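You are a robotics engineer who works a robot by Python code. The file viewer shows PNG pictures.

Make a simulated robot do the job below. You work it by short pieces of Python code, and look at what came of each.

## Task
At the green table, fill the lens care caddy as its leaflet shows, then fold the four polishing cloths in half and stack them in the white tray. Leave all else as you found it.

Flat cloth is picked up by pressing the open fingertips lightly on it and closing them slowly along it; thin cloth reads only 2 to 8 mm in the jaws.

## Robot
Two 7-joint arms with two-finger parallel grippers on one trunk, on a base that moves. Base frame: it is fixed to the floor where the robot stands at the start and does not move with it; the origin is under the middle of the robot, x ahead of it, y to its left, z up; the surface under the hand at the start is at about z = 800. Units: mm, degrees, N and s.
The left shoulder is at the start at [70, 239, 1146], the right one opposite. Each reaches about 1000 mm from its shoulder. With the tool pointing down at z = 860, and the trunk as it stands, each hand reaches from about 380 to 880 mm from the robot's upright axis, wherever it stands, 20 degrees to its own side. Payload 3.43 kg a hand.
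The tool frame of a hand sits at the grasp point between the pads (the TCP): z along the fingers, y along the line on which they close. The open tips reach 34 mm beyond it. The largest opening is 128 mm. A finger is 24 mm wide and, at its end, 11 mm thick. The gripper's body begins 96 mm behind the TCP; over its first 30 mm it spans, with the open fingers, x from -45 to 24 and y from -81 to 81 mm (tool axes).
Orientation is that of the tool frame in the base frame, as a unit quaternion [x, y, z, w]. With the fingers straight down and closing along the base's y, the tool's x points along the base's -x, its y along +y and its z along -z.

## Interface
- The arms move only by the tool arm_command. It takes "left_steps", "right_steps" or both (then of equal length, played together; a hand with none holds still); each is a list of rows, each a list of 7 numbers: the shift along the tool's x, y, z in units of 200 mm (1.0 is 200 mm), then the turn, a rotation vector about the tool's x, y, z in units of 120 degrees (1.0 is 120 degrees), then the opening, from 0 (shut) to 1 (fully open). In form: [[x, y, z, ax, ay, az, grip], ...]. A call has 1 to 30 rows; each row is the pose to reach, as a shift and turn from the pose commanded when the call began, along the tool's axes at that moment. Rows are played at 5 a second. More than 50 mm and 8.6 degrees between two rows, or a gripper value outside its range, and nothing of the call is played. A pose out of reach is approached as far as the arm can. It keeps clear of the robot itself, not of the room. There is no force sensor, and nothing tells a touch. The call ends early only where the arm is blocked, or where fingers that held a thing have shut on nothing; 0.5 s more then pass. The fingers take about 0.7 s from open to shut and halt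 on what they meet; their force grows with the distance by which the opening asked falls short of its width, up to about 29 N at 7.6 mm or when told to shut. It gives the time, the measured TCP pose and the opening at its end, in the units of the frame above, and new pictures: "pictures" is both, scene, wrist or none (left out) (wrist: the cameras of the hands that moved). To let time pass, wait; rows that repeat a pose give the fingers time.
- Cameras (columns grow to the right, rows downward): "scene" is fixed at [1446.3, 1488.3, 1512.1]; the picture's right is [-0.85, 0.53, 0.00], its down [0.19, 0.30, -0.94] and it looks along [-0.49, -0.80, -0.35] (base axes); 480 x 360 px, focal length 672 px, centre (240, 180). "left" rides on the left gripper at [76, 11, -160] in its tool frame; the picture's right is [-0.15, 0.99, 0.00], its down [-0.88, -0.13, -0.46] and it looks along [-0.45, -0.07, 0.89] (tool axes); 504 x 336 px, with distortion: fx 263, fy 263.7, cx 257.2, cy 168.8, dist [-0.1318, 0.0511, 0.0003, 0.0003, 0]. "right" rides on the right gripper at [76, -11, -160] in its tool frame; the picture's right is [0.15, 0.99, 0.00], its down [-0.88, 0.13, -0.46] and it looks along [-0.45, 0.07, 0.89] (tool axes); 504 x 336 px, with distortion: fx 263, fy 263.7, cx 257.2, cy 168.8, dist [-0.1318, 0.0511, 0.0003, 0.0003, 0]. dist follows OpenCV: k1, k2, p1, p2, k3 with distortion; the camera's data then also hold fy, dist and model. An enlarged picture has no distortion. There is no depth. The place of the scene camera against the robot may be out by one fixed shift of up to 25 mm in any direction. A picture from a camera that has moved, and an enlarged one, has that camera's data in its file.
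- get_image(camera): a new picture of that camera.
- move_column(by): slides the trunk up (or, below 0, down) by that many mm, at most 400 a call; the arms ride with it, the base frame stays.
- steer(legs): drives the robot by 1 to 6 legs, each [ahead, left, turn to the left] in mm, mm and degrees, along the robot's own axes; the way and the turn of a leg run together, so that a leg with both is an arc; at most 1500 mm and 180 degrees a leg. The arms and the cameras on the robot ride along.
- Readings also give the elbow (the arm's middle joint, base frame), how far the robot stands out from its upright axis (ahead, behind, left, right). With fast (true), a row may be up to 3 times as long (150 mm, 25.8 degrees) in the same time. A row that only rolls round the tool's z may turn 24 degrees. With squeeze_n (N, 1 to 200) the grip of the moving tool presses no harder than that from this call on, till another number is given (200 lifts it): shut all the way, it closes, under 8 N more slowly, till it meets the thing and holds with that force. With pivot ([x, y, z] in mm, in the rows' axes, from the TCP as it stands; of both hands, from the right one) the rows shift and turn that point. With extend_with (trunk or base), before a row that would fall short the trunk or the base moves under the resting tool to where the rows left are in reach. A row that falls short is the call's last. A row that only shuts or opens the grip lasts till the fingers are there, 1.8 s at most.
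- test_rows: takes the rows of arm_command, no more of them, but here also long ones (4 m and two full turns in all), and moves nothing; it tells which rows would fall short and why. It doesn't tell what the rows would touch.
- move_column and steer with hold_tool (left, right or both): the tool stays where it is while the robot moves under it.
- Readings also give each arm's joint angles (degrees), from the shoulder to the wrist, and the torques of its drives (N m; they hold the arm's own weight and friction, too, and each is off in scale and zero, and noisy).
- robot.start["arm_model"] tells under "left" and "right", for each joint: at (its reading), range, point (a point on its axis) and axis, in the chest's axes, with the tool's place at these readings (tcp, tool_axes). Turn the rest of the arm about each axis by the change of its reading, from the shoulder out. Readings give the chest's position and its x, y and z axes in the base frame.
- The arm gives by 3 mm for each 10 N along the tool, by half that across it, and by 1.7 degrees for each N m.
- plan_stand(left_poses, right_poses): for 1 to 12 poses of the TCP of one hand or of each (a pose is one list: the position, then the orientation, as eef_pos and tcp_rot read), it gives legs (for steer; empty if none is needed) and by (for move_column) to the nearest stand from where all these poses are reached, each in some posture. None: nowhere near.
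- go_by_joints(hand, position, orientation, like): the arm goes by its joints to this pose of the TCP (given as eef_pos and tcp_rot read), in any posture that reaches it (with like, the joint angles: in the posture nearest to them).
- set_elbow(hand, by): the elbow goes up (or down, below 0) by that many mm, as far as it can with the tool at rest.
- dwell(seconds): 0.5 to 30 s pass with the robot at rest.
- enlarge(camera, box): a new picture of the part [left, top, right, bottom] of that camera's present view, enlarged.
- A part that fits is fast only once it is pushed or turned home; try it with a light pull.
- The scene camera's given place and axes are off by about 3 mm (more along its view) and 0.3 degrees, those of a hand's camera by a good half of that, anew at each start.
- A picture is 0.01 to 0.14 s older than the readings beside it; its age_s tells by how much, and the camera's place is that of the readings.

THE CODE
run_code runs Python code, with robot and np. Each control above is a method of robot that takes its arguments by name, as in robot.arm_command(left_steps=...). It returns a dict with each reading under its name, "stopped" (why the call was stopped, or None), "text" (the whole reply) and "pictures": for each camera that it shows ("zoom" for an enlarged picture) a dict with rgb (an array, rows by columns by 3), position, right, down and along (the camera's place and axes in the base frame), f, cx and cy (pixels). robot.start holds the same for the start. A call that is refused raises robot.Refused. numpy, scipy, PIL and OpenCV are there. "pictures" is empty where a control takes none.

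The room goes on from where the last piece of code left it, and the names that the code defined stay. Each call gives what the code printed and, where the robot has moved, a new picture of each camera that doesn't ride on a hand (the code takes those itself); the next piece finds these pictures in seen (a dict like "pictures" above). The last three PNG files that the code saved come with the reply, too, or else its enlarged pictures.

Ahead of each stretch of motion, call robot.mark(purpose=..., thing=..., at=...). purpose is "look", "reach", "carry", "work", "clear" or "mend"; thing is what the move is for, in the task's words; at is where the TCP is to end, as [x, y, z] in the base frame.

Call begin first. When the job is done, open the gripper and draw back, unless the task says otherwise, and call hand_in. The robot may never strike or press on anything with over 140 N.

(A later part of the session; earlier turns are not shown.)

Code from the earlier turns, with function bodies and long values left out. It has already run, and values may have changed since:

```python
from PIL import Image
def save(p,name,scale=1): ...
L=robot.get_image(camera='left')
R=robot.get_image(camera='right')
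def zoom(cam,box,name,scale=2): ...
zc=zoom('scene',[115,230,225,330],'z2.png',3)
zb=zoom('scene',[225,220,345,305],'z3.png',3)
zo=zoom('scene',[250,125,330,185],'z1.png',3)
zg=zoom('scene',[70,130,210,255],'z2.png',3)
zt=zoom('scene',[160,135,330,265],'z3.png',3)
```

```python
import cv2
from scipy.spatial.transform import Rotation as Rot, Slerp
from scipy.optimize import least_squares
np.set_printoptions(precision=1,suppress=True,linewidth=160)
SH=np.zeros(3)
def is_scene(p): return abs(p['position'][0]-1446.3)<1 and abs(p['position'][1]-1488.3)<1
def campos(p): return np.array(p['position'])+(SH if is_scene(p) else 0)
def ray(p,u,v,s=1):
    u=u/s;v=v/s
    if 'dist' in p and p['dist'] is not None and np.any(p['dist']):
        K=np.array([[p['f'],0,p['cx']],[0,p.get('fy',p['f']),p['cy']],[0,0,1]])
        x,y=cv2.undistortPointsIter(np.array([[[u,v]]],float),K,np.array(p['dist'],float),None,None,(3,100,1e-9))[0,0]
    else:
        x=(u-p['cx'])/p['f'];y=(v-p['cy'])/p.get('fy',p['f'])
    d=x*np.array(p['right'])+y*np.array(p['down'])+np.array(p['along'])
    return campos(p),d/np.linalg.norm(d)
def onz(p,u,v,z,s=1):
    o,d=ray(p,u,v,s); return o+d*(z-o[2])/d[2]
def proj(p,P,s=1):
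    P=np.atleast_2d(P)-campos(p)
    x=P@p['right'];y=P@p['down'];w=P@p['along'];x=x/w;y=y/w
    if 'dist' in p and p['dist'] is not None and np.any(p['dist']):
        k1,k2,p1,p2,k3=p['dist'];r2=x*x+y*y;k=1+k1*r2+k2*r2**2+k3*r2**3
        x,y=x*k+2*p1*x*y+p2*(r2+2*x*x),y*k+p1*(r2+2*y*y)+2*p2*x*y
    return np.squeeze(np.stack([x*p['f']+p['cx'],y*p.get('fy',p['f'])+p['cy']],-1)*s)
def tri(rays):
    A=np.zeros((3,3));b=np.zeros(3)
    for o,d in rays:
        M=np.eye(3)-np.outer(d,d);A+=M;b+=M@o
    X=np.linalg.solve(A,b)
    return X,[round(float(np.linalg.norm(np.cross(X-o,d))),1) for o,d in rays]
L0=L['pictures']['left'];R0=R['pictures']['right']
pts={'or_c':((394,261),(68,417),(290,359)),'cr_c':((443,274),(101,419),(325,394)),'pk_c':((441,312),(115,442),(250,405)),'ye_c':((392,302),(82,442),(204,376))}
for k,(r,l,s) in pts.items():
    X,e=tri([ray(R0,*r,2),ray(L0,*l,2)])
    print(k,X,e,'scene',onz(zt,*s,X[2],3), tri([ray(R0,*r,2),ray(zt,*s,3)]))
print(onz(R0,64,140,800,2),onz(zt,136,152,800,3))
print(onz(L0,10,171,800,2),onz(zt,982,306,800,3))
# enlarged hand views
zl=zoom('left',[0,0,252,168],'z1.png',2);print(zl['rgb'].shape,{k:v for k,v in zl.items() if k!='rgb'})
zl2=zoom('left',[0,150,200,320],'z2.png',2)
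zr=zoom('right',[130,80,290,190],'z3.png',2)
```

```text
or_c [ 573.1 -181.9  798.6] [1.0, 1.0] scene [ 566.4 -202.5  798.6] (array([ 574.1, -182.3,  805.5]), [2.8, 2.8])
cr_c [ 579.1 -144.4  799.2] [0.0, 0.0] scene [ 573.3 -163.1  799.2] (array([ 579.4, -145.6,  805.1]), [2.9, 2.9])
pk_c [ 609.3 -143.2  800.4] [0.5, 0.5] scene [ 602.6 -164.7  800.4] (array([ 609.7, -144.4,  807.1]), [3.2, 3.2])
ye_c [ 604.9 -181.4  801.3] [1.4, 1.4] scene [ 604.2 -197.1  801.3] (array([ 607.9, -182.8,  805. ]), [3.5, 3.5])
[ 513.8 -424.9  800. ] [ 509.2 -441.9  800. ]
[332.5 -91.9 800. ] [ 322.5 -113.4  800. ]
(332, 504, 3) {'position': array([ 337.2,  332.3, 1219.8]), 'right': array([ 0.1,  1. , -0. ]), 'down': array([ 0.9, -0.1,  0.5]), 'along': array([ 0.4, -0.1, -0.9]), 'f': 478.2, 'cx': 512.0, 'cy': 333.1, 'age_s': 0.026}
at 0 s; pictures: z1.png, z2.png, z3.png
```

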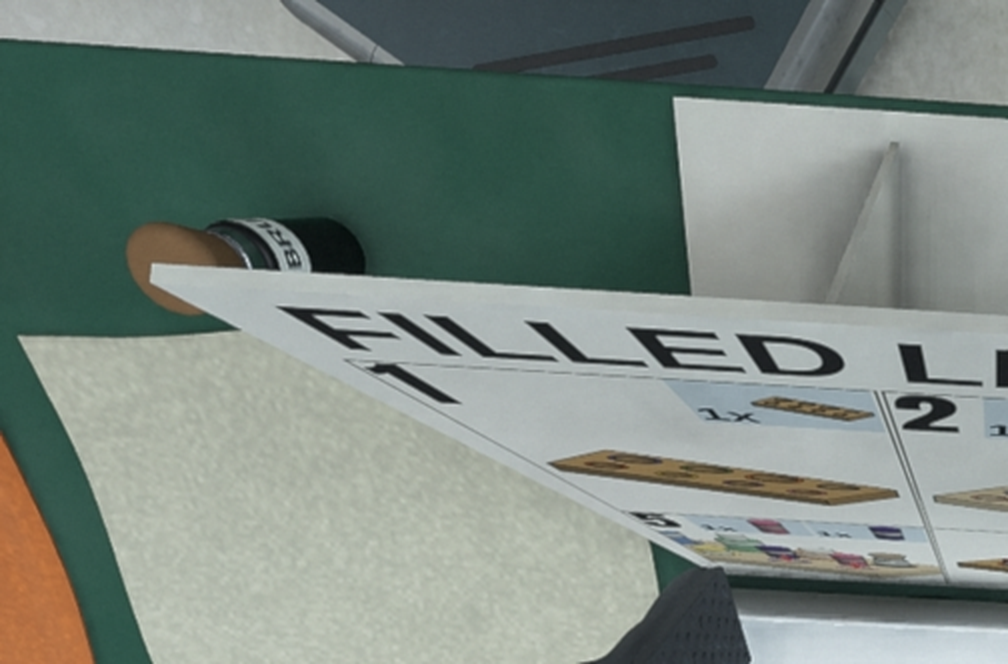

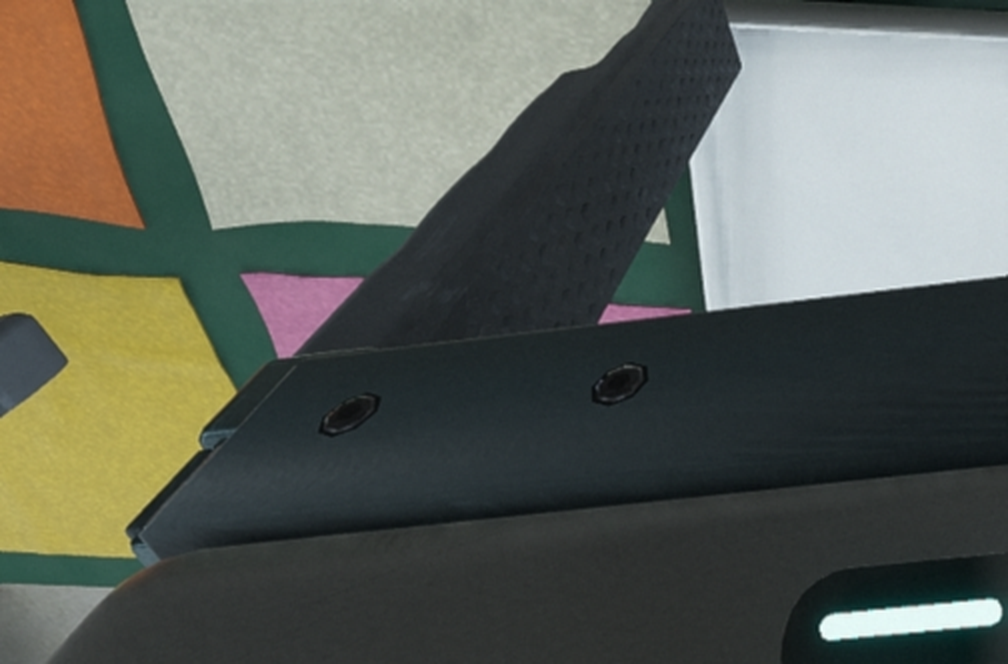

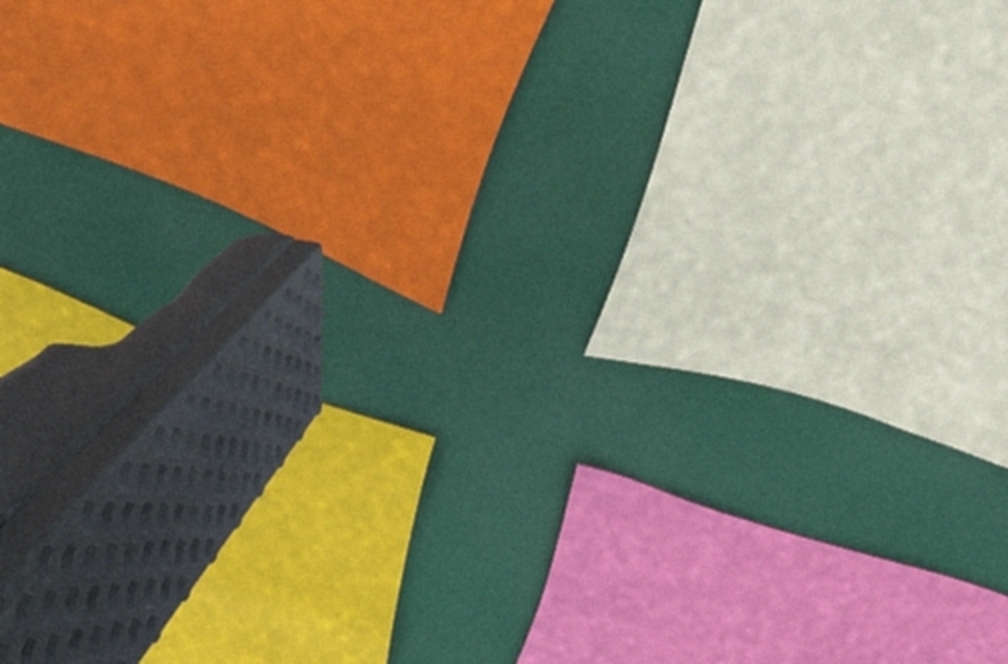

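```python
np.set_printoptions(precision=2)
P={}
for k,r,l in [('or_c',(443,313),(146,228)),('cr_c',(584,356),(213,230)),('pk_c',(577,463),(241,273)),('ye_c',(436,437),(181,279))]:
    X,e=tri([ray(zr,*r,2),ray(zl2,*l,2)]);P[k]=X;print(k,X,e)
corr=[(P[k],zt,pts[k][2]) for k in P]
corr+=[(onz(R0,64,140,801,2),zt,(136,152)),(onz(zl,19,336,801,2),zt,(982,306)),(onz(R0,76,199,801,2),zt,(38,168))]
a1=robot.enlarge(camera='scene',box=[310,105,390,185])['pictures']['zoom']
# finger tips of left hand
corr+=[(np.array([400.5,320.7-64,1026.1]),a1,(528,372)),(np.array([424.5,320.7-64,1026.1]),a1,(428,389))]
def res(x):
    global SH
    SH=x[:3]
    return np.concatenate([(proj(p,X,3)-np.array(uv))/3/p['f']*1800 for X,p,uv in corr]+[x[:3]/25*1])
r=least_squares(res,np.zeros(3));print(r.x,r.fun);SH=r.x
S0=robot.get_image(camera='scene')['pictures']['scene']
print('table',[onz(S0,*uv,800) for uv in [(74,164),(272,141),(450,270),(141,336)]])
print('caddy bottom',[onz(zc,*uv,800,3) for uv in [(528,1000),(1205,872),(236,330)]])
for h in (825,830,835):print(h,'caddy top',[onz(zc,*uv,h,3) for uv in [(522,846),(1203,717),(226,193),(810,102)]])
print('cloth yellow',[onz(zg,*uv,801,3) for uv in [(242,289),(918,219),(1092,433),(346,527)]])
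print('cloth pink',[onz(zg,*uv,801,3) for uv in [(378,549),(1139,464),(472,858)]],onz(R0,711,415,801,2))
print('orange',[onz(zt,*uv,801,3) for uv in [(136,152),(738,92),(950,279),(290,359)]])
print('cream',P['cr_c'],onz(zl,19,336,801,2),onz(R0,918,57,801,2),onz(zl2,670,244,801,2))
for h in (825,830,835):print('tray',[onz(zt,*uv,h,3) for uv in [(80,668),(1040,528),(1312,762),(255,940)]])
print('tray bottom',[onz(zt,*uv,800,3) for uv in [(300,1040),(1270,877)]])
```

```text
or_c [ 573.64 -181.28  797.96] [0.6, 0.6]
cr_c [ 579.69 -144.6   798.99] [0.6, 0.6]
pk_c [ 609.42 -143.91  799.77] [0.9, 0.9]
ye_c [ 608.97 -181.72  797.67] [0.3, 0.3]
[-1.28  4.93 -6.28] [ 0.09  1.01 -0.38 -0.16  0.06  0.95 -0.56  1.55  0.4  -2.07  0.24  0.01  0.91 -1.73  0.   -0.26 -0.51  0.31 -0.05  0.2  -0.25]
table [array([ 835.44, -491.63,  800.  ]), array([ 164.8 , -362.76,  800.  ]), array([365.39, 623.29, 800.  ]), array([1045.14,  500.74,  800.  ])]
caddy bottom [array([1008.74,  470.77,  800.  ]), array([886.47, 496.95, 800.  ]), array([953.68, 207.11, 800.  ])]
825 caddy top [array([1004.35,  461.49,  825.  ]), array([880.45, 486.34, 825.  ]), array([948.86, 194.07, 825.  ]), array([825.16, 219.31, 825.  ])]
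830 caddy top [array([1007.59,  469.07,  830.  ]), array([884.6 , 493.73, 830.  ]), array([952.5 , 203.61, 830.  ]), array([829.71, 228.66, 830.  ])]
835 caddy top [array([1010.83,  476.65,  835.  ]), array([888.74, 501.13, 835.  ]), array([956.15, 213.15, 835.  ]), array([834.26, 238.02, 835.  ])]
cloth yellow [array([ 805.79, -476.15,  801.  ]), array([ 559.83, -418.53,  801.  ]), array([ 608.96, -178.84,  801.  ]), array([ 857.68, -230.02,  801.  ])]
cloth pink [array([ 855.74, -205.99,  801.  ]), array([ 609.03, -144.05,  801.  ]), array([918.74,  35.2 , 801.  ])] [673.37  96.73 801.  ]
orange [array([ 517.45, -417.24,  801.  ]), array([ 271.62, -356.89,  801.  ]), array([ 326.06, -122.65,  801.  ]), array([ 575.81, -177.14,  801.  ])]
cream [ 579.69 -144.6   798.99] [332.61 -91.76 801.  ] [378.45 150.9  801.  ] [623.62 100.44 801.  ]
tray [array([784.68,  81.68, 825.  ]), array([473.24, 143.18, 825.  ]), array([509.54, 331.73, 825.  ]), array([825.06, 272.34, 825.  ])]
tray [array([789.53,  92.05, 830.  ]), array([480.38, 153.09, 830.  ]), array([516.41, 340.26, 830.  ]), array([829.62, 281.3 , 830.  ])]
tray [array([794.38, 102.41, 835.  ]), array([487.52, 163.01, 835.  ]), array([523.28, 348.79, 835.  ]), array([834.17, 290.27, 835.  ])]
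tray bottom [array([820.1 , 287.68, 800.  ]), array([534.33, 345.64, 800.  ])]
at 0 s; pictures: 017_zoom.png
```

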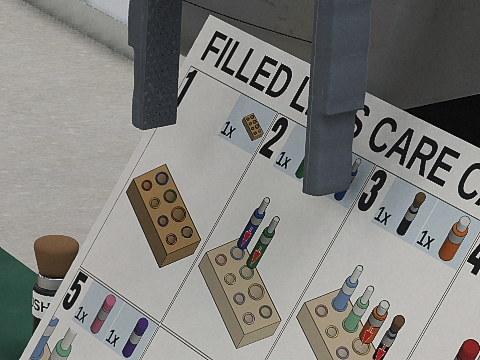

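```python
zA=zoom('scene',[240,0,480,180],'z1.png',3)
zB=zoom('scene',[240,180,480,360],'z2.png',3)
zC=zoom('scene',[0,0,300,260],'z3.png',3)
U=np.array([np.cos(np.radians(-11.5)),np.sin(np.radians(-11.5)),0]);V=np.array([-U[1],U[0],0]);Z=np.array([0,0,1.])
def uv(P): P=np.array(P,float); return np.array([P@U,P@V,P[2]])
def W(u,v,z): return u*U+v*V+z*Z
B={}
for k,p,c in [('pink',zb,(235,858)),('blue',zb,(623,688)),('red',zb,(971,772)),('yellow',zb,(1235,537)),('green',zg,(666,968)),('orange',zo,(563,735))]:
    B[k]=onz(p,*c,800,3);print(k,B[k],uv(B[k]))
for k,p,c in [('pink',zb,(236,578)),('blue',zb,(633,172)),('red',zb,(980,494)),('yellow',zb,(1247,274)),('green',zg,(648,624)),('orange',zo,(570,352))]:
    o,d=ray(p,*c,3);t=((B[k]-o)[:2]@d[:2])/(d[:2]@d[:2]);print(k,'top',o+t*d)
print('purple',[onz(zo,556,288,h,3) for h in (855,860,865)])
print('brush',tri([ray(zo,1066,610,3),ray(zl,160,268,2)]),onz(zl,330,255,800,2))
print('leaflet TL',tri([ray(a1,630,44,3),ray(zl,152,280,2)]))
H={}
for k,c in dict(red=(429,247),blue=(708,202),yellow=(500,386),green=(788,338),purple=(576,537),orange=(874,485),pink=(658,701),brush=(969,645)).items():
    H[k]=onz(zc,*c,831.5,3);print(k,H[k],uv(H[k]))
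for k,c in dict(stool=(3,252),stool2=(63,243),cart=(77,245),bucket=(465,240),base=(287,335),tleg=(262,345)).items(): print(k,onz(S0,*c,0),uv(onz(S0,*c,0)))
```

```text
pink [792.19 456.15 800.  ] [685.35 604.93 800.  ]
blue [700.54 441.62 800.  ] [598.43 572.42 800.  ]
red [665.66 499.1  800.  ] [552.79 621.79 800.  ]
yellow [570.15 453.97 800.  ] [468.2  558.53 800.  ]
green [899.3  129.25 800.  ] [855.48 305.95 800.  ]
orange [ 286.97 -131.89  800.  ] [307.51 -72.03 800.  ]
pink top [792.16 456.17 854.47]
blue top [700.73 441.48 902.39]
red top [665.93 498.89 854.92]
yellow top [570.39 453.78 854.39]
green top [898.48 129.58 902.82]
orange top [ 287.23 -132.08  870.12]
purple [array([ 240.1 , -203.02,  855.  ]), array([ 249.35, -189.99,  860.  ]), array([ 258.61, -176.96,  865.  ])]
brush (array([320.44,  50.56, 882.8 ]), [0.8, 0.8]) [322.49  50.87 800.  ]
leaflet TL (array([ 331.35,  200.31, 1065.57]), [0.5, 0.5])
red [927.92 251.26 831.5 ] [859.2  431.22 831.5 ]
blue [870.47 262.78 831.5 ] [800.6  431.05 831.5 ]
yellow [940.73 313.84 831.5 ] [859.27 495.09 831.5 ]
green [883.53 325.49 831.5 ] [800.9 495.1 831.5]
purple [953.76 376.55 831.5 ] [859.54 559.14 831.5 ]
orange [896.67 388.13 831.5 ] [801.29 559.11 831.5 ]
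pink [966.88 439.22 831.5 ] [859.91 623.17 831.5 ]
brush [909.64 451.12 831.5 ] [801.44 623.42 831.5 ]
stool [  874.25 -1652.57     0.  ] [ 1186.17 -1445.1      0.  ]
stool2 [  590.57 -1595.36     0.  ] [  896.78 -1445.59     0.  ]
cart [  537.75 -1535.82     0.  ] [  833.15 -1397.78     0.  ]
bucket [-1172.2   -545.76     0.  ] [-1039.86  -768.5      0.  ]
base [ 100.59 -328.33    0.  ] [ 164.03 -301.68    0.  ]
tleg [ 221.46 -323.83    0.  ] [ 281.58 -273.17    0.  ]
at 0 s; pictures: z1.png, z2.png, z3.png
```

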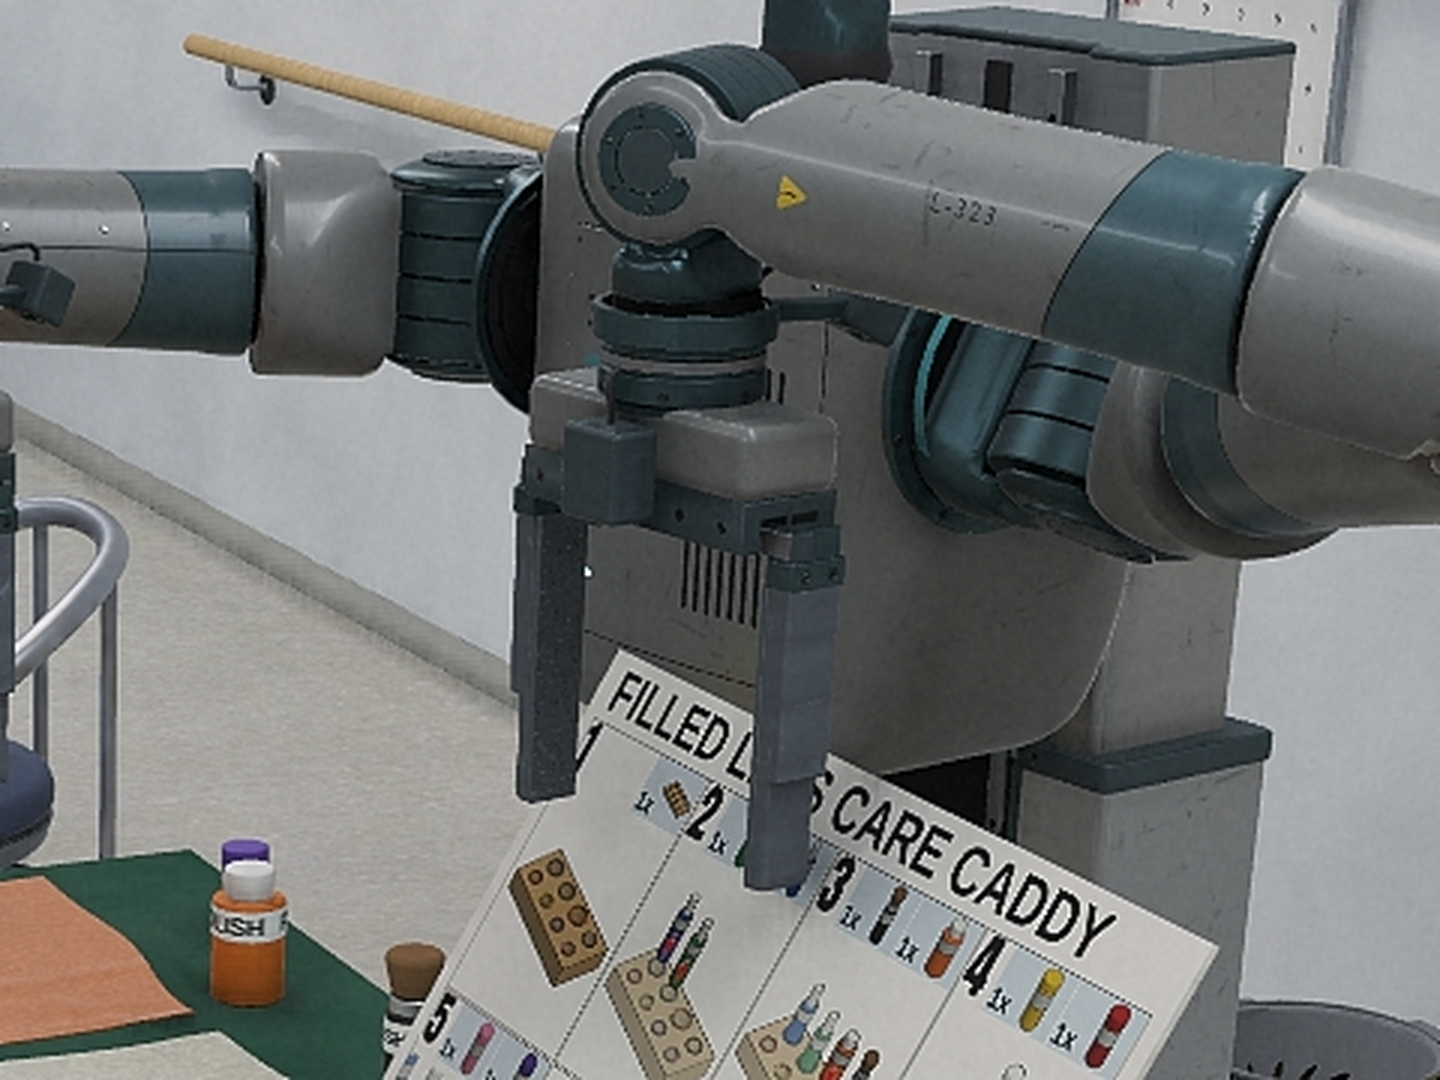

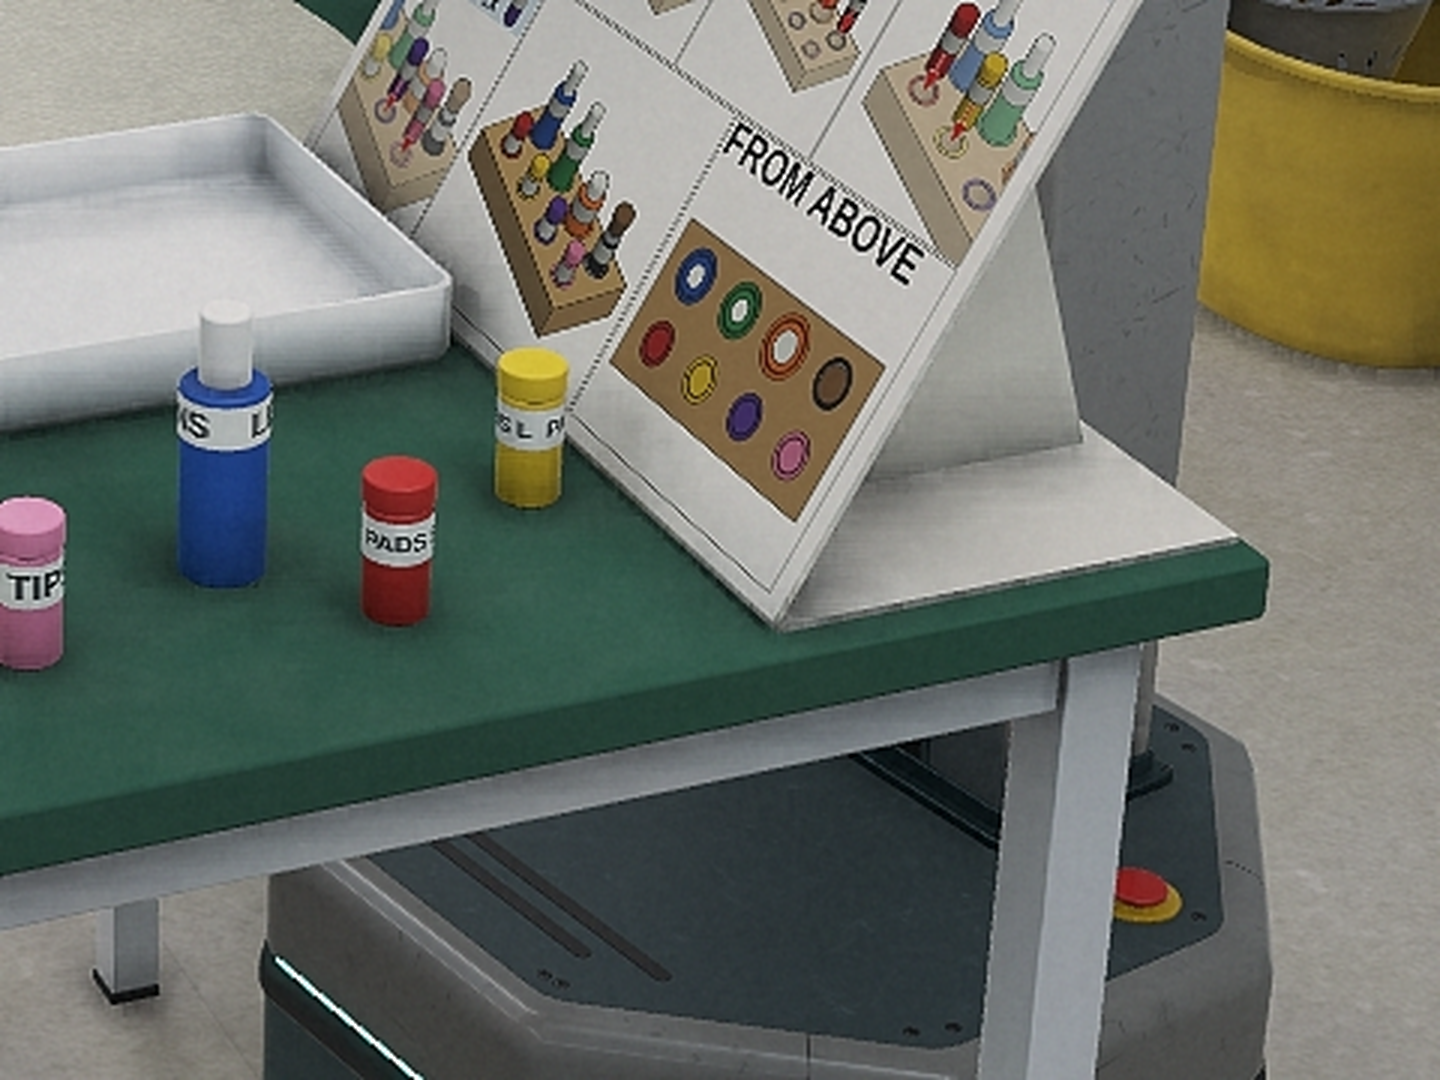

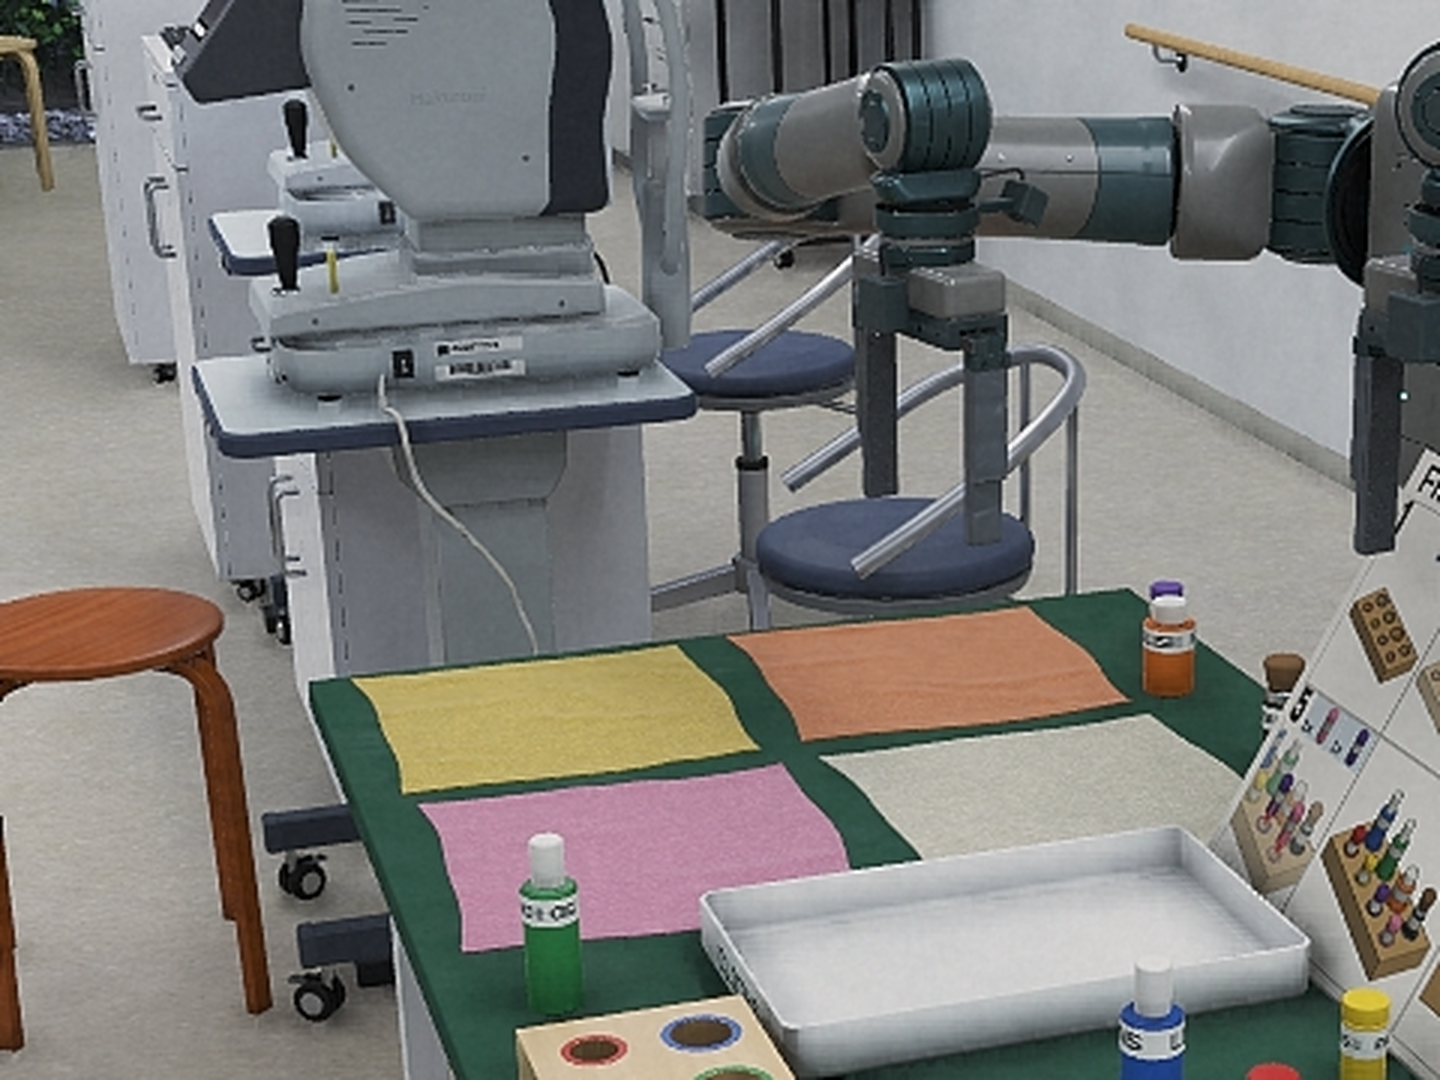

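```python
AM=robot.start['arm_model']
def fk(hand,q):
    m=AM[hand];Rm=np.eye(3);t=np.zeros(3);pts=[];axs=[]
    for i in range(7):
        p=np.array(m['point'][i]);a=np.array(m['axis'][i]);a=a/np.linalg.norm(a)
        pts.append(Rm@p+t);axs.append(Rm@a)
        th=np.radians(q[i]-m['at'][i]);K=np.array([[0,-a[2],a[1]],[a[2],0,-a[0]],[-a[1],a[0],0]])
        Ri=np.eye(3)+np.sin(th)*K+(1-np.cos(th))*K@K
        t=Rm@(p-Ri@p)+t;Rm=Rm@Ri
    return Rm@np.array(m['tcp'])+t,Rm@np.array(m['tool_axes']).T,np.array(pts),np.array(axs)
def onx(p,u,v,x,s=1):
    o,d=ray(p,u,v,s); return o+d*(x-o[0])/d[0]
def ony(p,u,v,y,s=1):
    o,d=ray(p,u,v,s); return o+d*(y-o[1])/d[1]
print('chest side pts',[ [ony(zA,*c,y,3) for y in (130,160)] for c in [(1130,570),(1060,730),(885,775),(840,600)]])
print('chest far edge',[ [ony(zA,*c,y,3) for y in (-130,-160)] for c in [(545,140),(535,400)]])
print('column',[ [ony(zA,*c,y,3) for y in (90,110,130)] for c in [(1105,790),(1265,760)]])
for h in (250,300,350): print('base',h,[onz(zB,*c,h,3) for c in [(272,875),(520,1025),(1270,970),(1245,745)]],[onz(zl,*c,h,2) for c in [(290,5),(400,60),(790,70),(860,5)]])
print('leg',[uv(ony(zB,*c,585,3)) for c in [(1055,700),(1135,700)]],uv(onz(zB,110,1003,0,3)),uv(onz(zB,158,995,0,3)))
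print('leaflet',uv(onz(zB,778,628,800,3)),uv(onz(zB,1240,542,802,3)),uv(onz(zl,674,97,802,2)),uv(onz(R0,884,206,802,2)),uv(onz(zA,1218,945,1063,3)))
for h in (0,300,600):print('box',h,[uv(onz(L0,*c,h,2)) for c in [(912,327),(1005,335),(890,395)]])
t=robot.test_rows(right_steps=[[-1,1,0,0,0,0,1],[-2.5,2,0,0,0,0,1]]);print(t)
print(robot.plan_stand(right_poses=[list(H['pink']+[0,0,50])+[0,1,0,0],[245,-195,880,0,1,0,0],[322,50,880,0,1,0,0]]))
z5=zoom('left',[380,0,504,336],'z1.png',2)
```

```text
chest side pts [[array([ -53.53,  130.  , 1037.73]), array([ -20.55,  160.  , 1048.03])], [array([-15.48, 130.  , 961.71]), array([ 16.66, 160.  , 973.68])], [array([100.69, 130.  , 956.54]), array([130.27, 160.  , 968.63])], [array([ 138.64,  130.  , 1047.68]), array([ 167.39,  160.  , 1057.76])]]
chest far edge [[array([ 115.89, -130.  , 1228.43]), array([  91.33, -160.  , 1223.3 ])], [array([ 114.41, -130.  , 1095.8 ]), array([  89.82, -160.  , 1088.23])]]
column [[array([-95.49,  90.  , 908.09]), array([-73.53, 110.  , 916.61]), array([-51.57, 130.  , 925.13])], [array([-214.78,   90.  ,  905.98]), array([-191.12,  110.  ,  914.53]), array([-167.47,  130.  ,  923.08])]]
base 250 [array([297.16, -72.86, 250.  ]), array([268.34, 111.73, 250.  ]), array([-106.34,  284.7 ,  250.  ]), array([-272.31,  117.08,  250.  ])] [array([ 116.07, -259.46,  250.  ]), array([ 166.89, -185.19,  250.  ]), array([223.65, 144.76, 250.  ]), array([187.03, 215.04, 250.  ])]
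base 300 [array([342.86, -10.51, 300.  ]), array([315.19, 166.73, 300.  ]), array([-44.57, 332.82, 300.  ]), array([-203.93,  171.87,  300.  ])] [array([ 127.47, -228.95,  300.  ]), array([ 175.67, -158.51,  300.  ]), array([229.5 , 154.43, 300.  ]), array([194.78, 221.08, 300.  ])]
base 350 [array([388.56,  51.84, 350.  ]), array([362.04, 221.74, 350.  ]), array([ 17.19, 380.94, 350.  ]), array([-135.56,  226.66,  350.  ])] [array([ 138.87, -198.44,  350.  ]), array([ 184.45, -131.83,  350.  ]), array([235.36, 164.1 , 350.  ]), array([202.52, 227.13, 350.  ])]
leg [array([296.27, 657.26, 731.22]), array([253.42, 648.54, 717.63])] [ 300.07 -264.78    0.  ] [ 268.07 -262.27    0.  ]
leaflet [432.21 679.09 800.  ] [244.06 685.44 802.  ] [243.32 259.84 802.  ] [432.   262.07 802.  ] [ 279.16  674.93 1063.  ]
box 0 [array([ 793.66, 1514.19,    0.  ]), array([ 802.57, 1806.75,    0.  ]), array([1014.11, 1536.69,    0.  ])]
box 300 [array([ 663.44, 1238.41,  300.  ]), array([ 670.15, 1459.01,  300.  ]), array([ 829.67, 1255.37,  300.  ])]
box 600 [array([533.22, 962.63, 600.  ]), array([ 537.74, 1111.28,  600.  ]), array([645.23, 974.06, 600.  ])]
{'stopped': None, 'text': 'right hand would fall short: row 2 (row 2: joint 2 at its end (1 is at the shoulder); short by 324.0 mm and 0.0 degrees; no clear posture reaches the last pose from here; it does with the base 318.0 mm ahead and 318.0 to the left; with extend_with the robot looks for a place from which the rows are in reach)', 'right hand would fall short': 'row 2 (row 2: joint 2 at its end (1 is at the shoulder); short by 324.0 mm and 0.0 degrees; no clear posture reaches the last pose from here; it does with the base 318.0 mm ahead and 318.0 to the left; with extend_with the robot looks for a place from which the rows are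 in reach)', 'pictures': {}}
{'stopped': None, 'text': 'legs: [[75.0, 450.0, 0.0], [0.0, 0.0, 60.0]]\nby: 0.0', 'legs': [[75.0, 450.0, 0.0], [0.0, 0.0, 60.0]], 'by': 0.0, 'pictures': {}}
at 0 s; pictures: scene, z1.png
```

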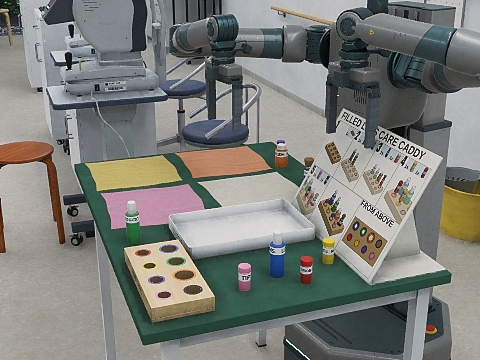

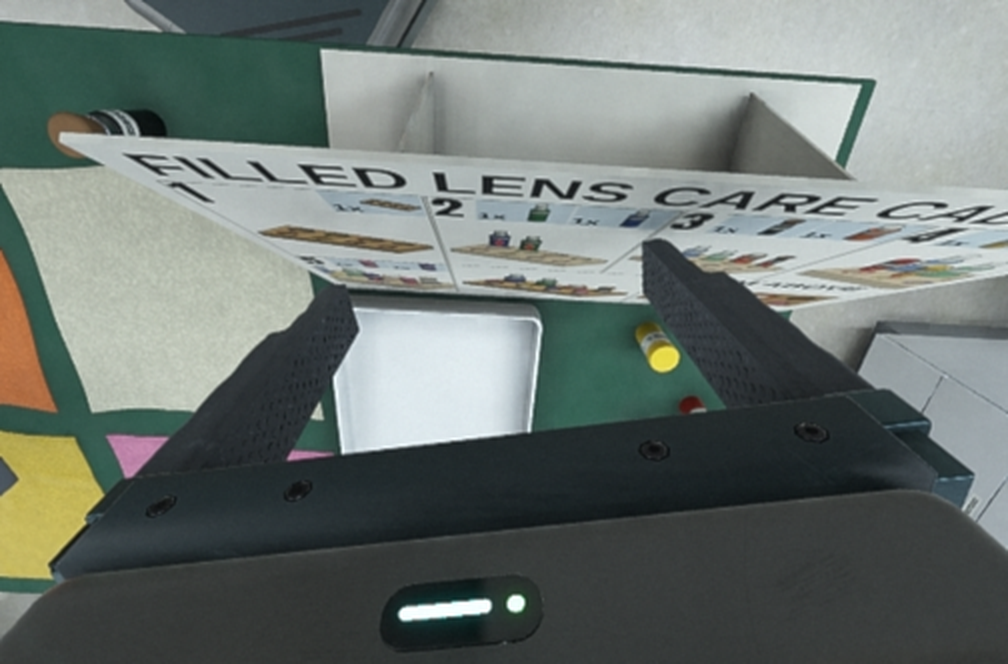

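```python
import time
def Rz(a): return Rot.from_euler('z',a,degrees=True).as_matrix()
RD=np.diag([-1.,1,-1])
def Rtool(yaw,lean=0,side=0):
    # yaw: in table frame (0 = camera toward -u, closing along v); lean: fingers point away from camera side; side: fingers point toward tool +y
    return Rz(yaw-11.5)@Rot.from_euler('y',-lean,degrees=True).as_matrix()@Rot.from_euler('x',side,degrees=True).as_matrix()@RD
def ik(hand,p,Rm,q0,qref=None,it=60):
    rg=np.array(AM[hand]['range']);q=np.array(q0,float)
    for i in range(it):
        x,Rc,pts,ax=fk(hand,q)
        e=np.r_[p-x,Rot.from_matrix(Rm@Rc.T).as_rotvec()*300]
        J=np.vstack([np.cross(ax,x-pts).T,ax.T*300])
        Ji=J.T@np.linalg.inv(J@J.T+100*np.eye(6))
        dq=Ji@e
        if i<it-12:
            mid=rg.mean(1);hw=(rg[:,1]-rg[:,0])/2
            g=-((q-mid)/hw)**5*0.3
            if qref is not None: g=g+np.radians(qref-q)*0.05
            dq+=(np.eye(7)-Ji@J)@g
        dq=np.degrees(dq);m=np.abs(dq).max()
        if m>15:dq*=15/m
        q=np.clip(q+dq,rg[:,0],rg[:,1])
    x,Rc,pts,ax=fk(hand,q)
    return q,np.linalg.norm(p-x)+np.linalg.norm(Rot.from_matrix(Rm@Rc.T).as_rotvec())*300,pts
def chest_of(st):
    u0,v0,h,dz=st;Rc=Rz(h-11.5);return W(u0,v0,1146+dz)+Rc@np.array([5,0,0]),Rc
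def leaf_dist(Pw):
    a=np.array([Pw@U,Pw@V,Pw[...,2]]).T.reshape(-1,3)
    A=np.array([432,800.]);Bb=np.array([281,1066.]);d=Bb-A
    t=np.clip(((a[:,[0,2]]-A)@d)/(d@d),0,1)
    d2=np.linalg.norm(a[:,[0,2]]-(A+t[:,None]*d),axis=1)
    dv=np.maximum(0,np.maximum(260-a[:,1],a[:,1]-685))
    return np.hypot(d2,dv)
def arm_clear(ptsw):
    s=np.linspace(0,1,15)[:,None]
    up=ptsw[1]+s*(ptsw[3]-ptsw[1]);fo=ptsw[3]+s*(ptsw[5]-ptsw[3])
    return min(leaf_dist(up).min()-65,leaf_dist(fo).min()-52)
B['brush']=np.array([321.5,50.7,800]);B['purple']=np.array([240,-203,800.])
def evalstand(st,verbose=False):
    c,Rc=chest_of(st);out={}
    qs=np.array(AM['right']['at'])
    T=[('h_pink',H['pink'],875,0),('h_purple',H['purple'],875,0),('h_brush',H['brush'],885,0),('green',B['green'],890,0),('blue',B['blue'],890,0),('yellow',B['yellow'],868,0),('brush',B['brush'],875,-60),('orange',B['orange'],885,-60),('purple',B['purple'],868,-60)]
    for k,p,z,yaw in T:
        p=np.array([p[0],p[1],z]);q,e,pts=ik('right',Rc.T@(p-c),Rc.T@Rtool(yaw),qs,it=45)
        rg=np.array(AM['right']['range']);mg=np.minimum(q-rg[:,0],rg[:,1]-q)
        pw=pts@Rc.T+c
        if verbose: print(k,q.round(),round(e,1),'margin',mg.min().round(),'clear',round(arm_clear(pw)),'elbow',uv(pw[3]).round())
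        if e<2: qs=q
t=time.time()
for st in [(-30,470,42,110),(-60,520,35,110),(-40,480,52,110)]:
    print(st);evalstand(st,True)
print(time.time()-t)
```

```text
(-30, 470, 42, 110)
h_pink [  78.   35.  -89.   36.  -91.   78. -136.] 0.0 margin 34.0 clear 105 elbow [ 598.  420. 1179.]
h_purple [  77.   45.  -90.   48.  -91.   77. -134.] 0.0 margin 38.0 clear 107 elbow [ 607.  346. 1185.]
h_brush [  79.   44.  -92.   61.  -92.   78. -120.] 0.0 margin 37.0 clear 109 elbow [ 608.  355. 1193.]
green [  70.   72.  -84.   64.  -90.   77. -146.] 0.0 margin 26.0 clear 111 elbow [ 566.  150. 1204.]
blue [  75.   59.  -91.  111. -102.   80.  -85.] 0.0 margin 33.0 clear 108 elbow [ 597.  241. 1192.]
yellow [  70.   57.  -94.  130. -112.   82.  -63.] 0.0 margin 14.0 clear 100 elbow [ 594.  250. 1164.]
brush [  62.  135. -130.  144. -137.   43.  -53.] 42.6 margin 0.0 clear 116 elbow [ 201.  -75. 1373.]
orange [  -0.  116. -122.  119.  -90.  -29.  -93.] 0.0 margin 25.0 clear 149 elbow [ 437.   31. 1416.]
purple [ -33.  100. -111.  105.  -90.  -54.  -85.] 0.0 margin 33.0 clear 138 elbow [ 481.   32. 1301.]
(-60, 520, 35, 110)
h_pink [  78.   22.  -85.   17.  -93.   79. -151.] 16.8 margin 15.0 clear 93 elbow [ 540.  484. 1175.]
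h_purple [  78.   29.  -87.   22.  -91.   79. -152.] 0.0 margin 20.0 clear 94 elbow [ 552.  434. 1176.]
h_brush [  80.   34.  -92.   48.  -91.   78. -131.] 0.0 margin 37.0 clear 100 elbow [ 559.  398. 1189.]
green [  75.   58.  -86.   45.  -89.   78. -159.] 0.0 margin 13.0 clear 101 elbow [ 536.  219. 1194.]
blue [  77.   55.  -93.  105. -100.   79.  -94.] 0.0 margin 36.0 clear 102 elbow [ 545.  246. 1195.]
yellow [  71.   56.  -94.  126. -110.   81.  -73.] 0.0 margin 18.0 clear 90 elbow [ 536.  234. 1169.]
brush [  48.  126. -114.  140. -128.   36.  -56.] 0.0 margin 4.0 clear 103 elbow [ 201.  -38. 1395.]
orange [ -22.  117.  -98.  112. -101.  -30.  -76.] 0.0 margin 30.0 clear 172 elbow [ 410.   70. 1410.]
purple [ -28.  108. -104.   98. -104.  -42.  -72.] 0.0 margin 38.0 clear 161 elbow [ 408.   43. 1347.]
(-40, 480, 52, 110)
h_pink [  75.   54.  -87.   50.  -91.   77. -132.] 0.0 margin 38.0 clear 108 elbow [ 617.  400. 1186.]
h_purple [  73.   62.  -86.   58.  -91.   76. -132.] 0.0 margin 39.0 clear 110 elbow [ 615.  340. 1191.]
h_brush [  75.   61.  -88.   70.  -93.   77. -118.] 0.0 margin 38.0 clear 111 elbow [ 617.  350. 1197.]
green [  56.   86.  -75.   66.  -84.   72. -149.] 0.0 margin 23.0 clear 118 elbow [ 563.  171. 1228.]
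blue [  62.   75.  -79.  117. -103.   79.  -86.] 0.0 margin 27.0 clear 110 elbow [ 592.  241. 1195.]
yellow [  57.   72.  -82.  136. -114.   81.  -63.] 0.0 margin 8.0 clear 103 elbow [ 591.  251. 1171.]
brush [  59.  146. -138.  141. -136.   32.  -58.] 0.0 margin 1.0 clear 103 elbow [ 211.  -13. 1410.]
orange [ -15.   99. -133.  111.  -87.  -58.  -85.] 0.0 margin 14.0 clear 136 elbow [ 523.  116. 1301.]
purple [ -44.   85. -116.   96.  -84.  -71.  -79.] 0.0 margin 22.0 clear 113 elbow [ 493.   82. 1218.]
0.31778907775878906
at 0 s; pictures: none, as the robot has not moved
```

```python
def evalstand(st,lean=15):
    c,Rc=chest_of(st)
    qs=np.array(AM['right']['at'])
    T=[('green',B['green'],890,0),('h_pink',H['pink'],875,10),('h_purple',H['purple'],875,10),('h_red',H['red'],875,10),('h_brush',H['brush'],885,0),('blue',B['blue'],890,10),('yellow',B['yellow'],868,20),('mid',W(600,150,0),950,-20),('brush',B['brush'],875,-50),('orange',B['orange'],885,-50),('purple',B['purple'],868,-50)]
    print(st,'leg dist',np.hypot(st[0]-275,st[1]-640).round())
    for k,p,z,yaw in T:
        p=np.array([p[0],p[1],z]);q,e,pts=ik('right',Rc.T@(p-c),Rc.T@Rtool(yaw,lean),qs,it=45)
        rg=np.array(AM['right']['range']);mg=np.minimum(q-rg[:,0],rg[:,1]-q)
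        pw=pts@Rc.T+c
        print('  ',k,q.round(),round(e,1),'margin',mg.min().round(),'clear',round(arm_clear(pw)),'elbow',uv(pw[3]).round(),'wrist',uv(pw[5]).round())
        if e<2: qs=q
print(Rtool(0,15))
for st in [(-90,620,30,100),(-90,580,28,100),(-90,650,35,100)]: evalstand(st)
```

```text
[[-0.95  0.2   0.25]
 [ 0.19  0.98 -0.05]
 [-0.26  0.   -0.97]]
(-90, 620, 30, 100) leg dist 366.0
   green [  74.   61.  -85.   47.  -94.   64. -163.] 0.0 margin 9.0 clear 82 elbow [ 468.  249. 1185.] wrist [ 794.  306. 1118.]
   h_pink [  79.   34.  -92.   40.  -97.   64. -151.] 0.0 margin 21.0 clear 81 elbow [ 515.  444. 1174.] wrist [ 800.  612. 1103.]
   h_purple [  78.   42.  -92.   47.  -97.   64. -153.] 0.0 margin 19.0 clear 82 elbow [ 511.  387. 1177.] wrist [ 799.  548. 1103.]
   h_red [  76.   53.  -88.   50.  -95.   63. -162.] 0.0 margin 10.0 clear 82 elbow [ 491.  304. 1178.] wrist [ 799.  421. 1103.]
   h_brush [  81.   42.  -95.   64. -104.   68. -124.] 0.0 margin 47.0 clear 88 elbow [ 513.  385. 1189.] wrist [ 740.  623. 1113.]
   blue [  75.   63.  -92.  114. -117.   75. -104.] 0.0 margin 30.0 clear 84 elbow [ 463.  240. 1188.] wrist [ 538.  562. 1118.]
   yellow [  63.   67.  -88.  135. -129.   79.  -98.] 0.0 margin 9.0 clear 63 elbow [ 436.  206. 1158.] wrist [ 411.  538. 1096.]
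   mid [  45.  106.  -69.  103.  -97.   56. -126.] 0.0 margin 41.0 clear 176 elbow [ 256.   56. 1316.] wrist [ 543.  171. 1178.]
   brush [  57.  128. -113.  135. -136.   45.  -71.] 0.0 margin 9.0 clear 55 elbow [  90.   34. 1363.] wrist [ 266.  161. 1103.]
   orange [  -2.  119. -102.  105.  -87.  -17. -105.] 0.0 margin 28.0 clear 196 elbow [ 286.  108. 1423.] wrist [ 268.  -25. 1113.]
   purple [ -23.  108. -103.   90.  -93.  -37.  -90.] 0.0 margin 39.0 clear 175 elbow [ 329.  103. 1346.] wrist [ 236. -104. 1096.]
(-90, 580, 28, 100) leg dist 370.0
   green [  76.   56.  -87.   48.  -96.   65. -159.] 0.0 margin 13.0 clear 82 elbow [ 473.  225. 1185.] wrist [ 794.  306. 1118.]
   h_pink [  79.   24.  -91.   28.  -96.   65. -156.] 0.0 margin 16.0 clear 77 elbow [ 503.  464. 1169.] wrist [ 800.  613. 1103.]
   h_purple [  79.   33.  -92.   39.  -96.   64. -154.] 0.0 margin 18.0 clear 80 elbow [ 509.  391. 1174.] wrist [ 799.  548. 1103.]
   h_red [  77.   47.  -90.   47.  -95.   63. -160.] 0.0 margin 12.0 clear 81 elbow [ 495.  292. 1177.] wrist [ 799.  421. 1103.]
   h_brush [  81.   34.  -96.   57. -103.   68. -125.] 0.0 margin 47.0 clear 87 elbow [ 511.  386. 1187.] wrist [ 740.  623. 1113.]
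   blue [  79.   54.  -95.  110. -116.   75. -102.] 0.0 margin 34.0 clear 86 elbow [ 478.  237. 1189.] wrist [ 538.  562. 1118.]
   yellow [  70.   58.  -94.  131. -127.   80.  -94.] 0.0 margin 13.0 clear 65 elbow [ 459.  208. 1156.] wrist [ 411.  538. 1096.]
   mid [  53.  100.  -71.  106. -103.   64. -119.] 0.0 margin 38.0 clear 165 elbow [ 262.   11. 1279.] wrist [ 543.  171. 1178.]
   brush [  55.  122. -110.  140. -140.   52.  -62.] 0.0 margin 4.0 clear 55 elbow [ 114.  -15. 1349.] wrist [ 266.  161. 1103.]
   orange [  35.  126. -108.  113. -116.   16.  -90.] 0.0 margin 21.0 clear 201 elbow [ 135.   12. 1422.] wrist [ 268.  -25. 1113.]
   purple [ -12.  114. -101.  100.  -89.  -26. -101.] 0.0 margin 33.0 clear 194 elbow [ 297.   55. 1388.] wrist [ 236. -104. 1096.]
(-90, 650, 35, 100) leg dist 365.0
   green [  69.   70.  -80.   49.  -92.   63. -166.] 0.0 margin 6.0 clear 85 elbow [ 466.  266. 1189.] wrist [ 794.  306. 1118.]
   h_pink [  78.   47.  -91.   52.  -98.   64. -148.] 0.0 margin 24.0 clear 86 elbow [ 525.  430. 1179.] wrist [ 800.  612. 1103.]
   h_purple [  76.   54.  -90.   55.  -98.   63. -151.] 0.0 margin 21.0 clear 86 elbow [ 516.  382. 1181.] wrist [ 799.  548. 1103.]
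   h_red [  72.   64.  -85.   54.  -94.   62. -163.] 0.0 margin 9.0 clear 84 elbow [ 489.  310. 1182.] wrist [ 799.  421. 1103.]
   h_brush [  78.   54.  -92.   72. -106.   68. -123.] 0.0 margin 47.0 clear 90 elbow [ 517.  382. 1190.] wrist [ 740.  623. 1113.]
   blue [  68.   74.  -86.  118. -118.   74. -106.] 0.0 margin 26.0 clear 87 elbow [ 451.  244. 1193.] wrist [ 538.  562. 1118.]
   yellow [  51.   78.  -79.  139. -130.   75. -100.] 0.0 margin 5.0 clear 74 elbow [ 421.  210. 1178.] wrist [ 411.  538. 1096.]
   mid [  38.  114.  -75.  100.  -87.   43. -133.] 0.0 margin 33.0 clear 184 elbow [ 268.  115. 1368.] wrist [ 543.  171. 1178.]
   brush [  58.  135. -119.  129. -133.   37.  -77.] 0.0 margin 12.0 clear 55 elbow [  89.   86. 1381.] wrist [ 266.  161. 1103.]
   orange [ -20.  111. -107.   97.  -88.  -37.  -93.] 0.0 margin 36.0 clear 172 elbow [ 368.  175. 1366.] wrist [ 268.  -25. 1113.]
   purple [ -32.   99. -110.   80.  -88.  -51.  -83.] 0.0 margin 34.0 clear 139 elbow [ 360.  149. 1283.] wrist [ 236. -104. 1096.]
at 0 s; pictures: none, as the robot has not moved
```

```python
ST=dict(robot.start)
def upd(r):
    for k,v in r.items():
        if k not in('pictures','text'): ST[k]=v
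    return r
def pose(h): return np.array(ST[h+'_eef_pos'],float),Rot.from_quat(ST[h+'_tcp_rot']).as_matrix()
def rel_rows(p0,R0_,poses):
    return [list(R0_.T@(p-p0)/200)+list(np.degrees(Rot.from_matrix(R0_.T@Rm).as_rotvec())/120)+[float(np.clip(g/128,0,1))] for p,Rm,g in poses]
def emu(st,p,Rm):
    c,Rc=chest_of(st);c0=np.array(ST['chest position']);R_=np.array(ST['chest axes']).T
    return c0+R_@Rc.T@(p-c),R_@Rc.T@Rm
def at(p,z): return np.array([p[0],p[1],z],float)
def test_emu(st,seq,hand='right'):
    p0,R0_=pose(hand)
    ps=[(*emu(st,p,Rm),128) for p,Rm in seq]
    return robot.test_rows(**{hand+'_steps':rel_rows(p0,R0_,ps)})['text']
for st in [(-90,620,30,100),(-90,650,33,100)]:
    y=-10
    a=[(at(B['green'],1000),Rtool(y,15)),(at(B['green'],890),Rtool(y,15)),(at(H['pink'],950),Rtool(y,15)),(at(H['pink'],875),Rtool(y,15)),(at(H['pink'],980),Rtool(y,15))]
    print(st,'A',test_emu(st,a+[(at(B['yellow'],868),Rtool(15,15)),(at(H['red'],950),Rtool(y,15)),(at(H['red'],875),Rtool(y,15))]))
    for k in ('brush','orange','purple'):
        for yw in (-35,-55):
            s=[(at(H['green'],1000),Rtool(y,15)),(W(600,150,980),Rtool(-20,15)),(at(B[k],970),Rtool(yw,15)),(at(B[k],870),Rtool(yw,15)),(at(B[k],950),Rtool(yw,15)),(W(600,150,980),Rtool(-20,15)),(at(H[k],1000),Rtool(y,15)),(at(H[k],875),Rtool(y,15))]
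            print(k,yw,test_emu(st,s))
```

```text
(-90, 620, 30, 100) A every row is in reach
brush -35 every row is in reach
brush -55 every row is in reach
orange -35 every row is in reach
orange -55 every row is in reach
purple -35 every row is in reach
purple -55 every row is in reach
(-90, 650, 33, 100) A every row is in reach
brush -35 every row is in reach
brush -55 every row is in reach
orange -35 every row is in reach
orange -55 every row is in reach
purple -35 right hand would fall short: row 3, 4, 5 (row 3: joint 2, 7 at its end (1 is at the shoulder); short by 14.0 mm and 1.0 degrees; another posture of the arm reaches the last pose; with extend_with the robot looks for a place from which the rows are in reach)
purple -55 every row is in reach
at 0 s; pictures: scene
```

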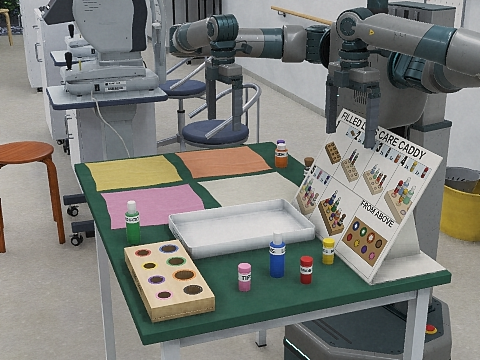

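```python
def show(r,keys=('time','left_eef_pos','right_eef_pos','left_grip_width','right_grip_width','left_elbow','right_elbow','robot x, y, heading','chest position')):
    print('stopped:',r['stopped'],{k:r[k] for k in keys if k in r})
robot.mark(purpose='reach',thing='green bottle',at=[512,-101,1111])
r=upd(robot.move_column(by=100));show(r)
p0,R0_=pose('left')
robot.mark(purpose='look',thing='floor beside the green table',at=list(p0))
rows=[[0,0,0,0,0,-a/120,1] for a in (10,28,48,64,70)]
r=upd(robot.arm_command(left_steps=rows,pictures='wrist'));show(r)
L1=r['pictures']['left'];R1=robot.get_image(camera='right')['pictures']['right']
def draw(p,name,pts=(),lines=(),s=2):
    im=cv2.resize(p['rgb'],None,fx=s,fy=s,interpolation=cv2.INTER_CUBIC).copy()
    for P_ in pts:
        x=proj(p,P_,s);cv2.drawMarker(im,(int(round(x[0])),int(round(x[1]))),(255,0,0),cv2.MARKER_CROSS,9,1)
    for l in lines:
        x=proj(p,np.array(l),s);cv2.polylines(im,[np.round(x*16).astype(np.int32)],False,(255,0,0),1,cv2.LINE_AA,4)
    Image.fromarray(im).save(name)
def circ(c,r,n=48): a=np.linspace(0,2*np.pi,n+1);return np.array(c)+r*np.stack([np.cos(a),np.sin(a),0*a],1)
draw(L1,'l.png',lines=[circ(W(-90,620,0),315),circ(W(-90,620,245),315)])
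save(R1,'r.png',2)
```

```text
stopped: None {'time': 1.8, 'left_eef_pos': [413.1, 321.0, 1159.1], 'right_eef_pos': [512.9, -100.5, 1110.5], 'left_grip_width': 128.0, 'right_grip_width': 128.0, 'left_elbow': [254.0, 616.0, 1342.0], 'right_elbow': [457.0, -425.0, 1267.0], 'robot x, y, heading': [-1.8, -3.7, 0.1], 'chest position': [4.7, 1.2, 1246.3]}
stopped: None {'time': 3.4, 'left_eef_pos': [412.5, 321.4, 1159.8], 'right_eef_pos': [512.7, -100.4, 1111.3], 'left_grip_width': 128.0, 'right_grip_width': 128.0, 'left_elbow': [249.0, 615.0, 1353.0], 'right_elbow': [457.0, -425.0, 1267.0], 'robot x, y, heading': [-1.8, -3.7, 0.1], 'chest position': [4.5, 1.1, 1245.5]}
at 3 s; pictures: scene, l.png, r.png
```

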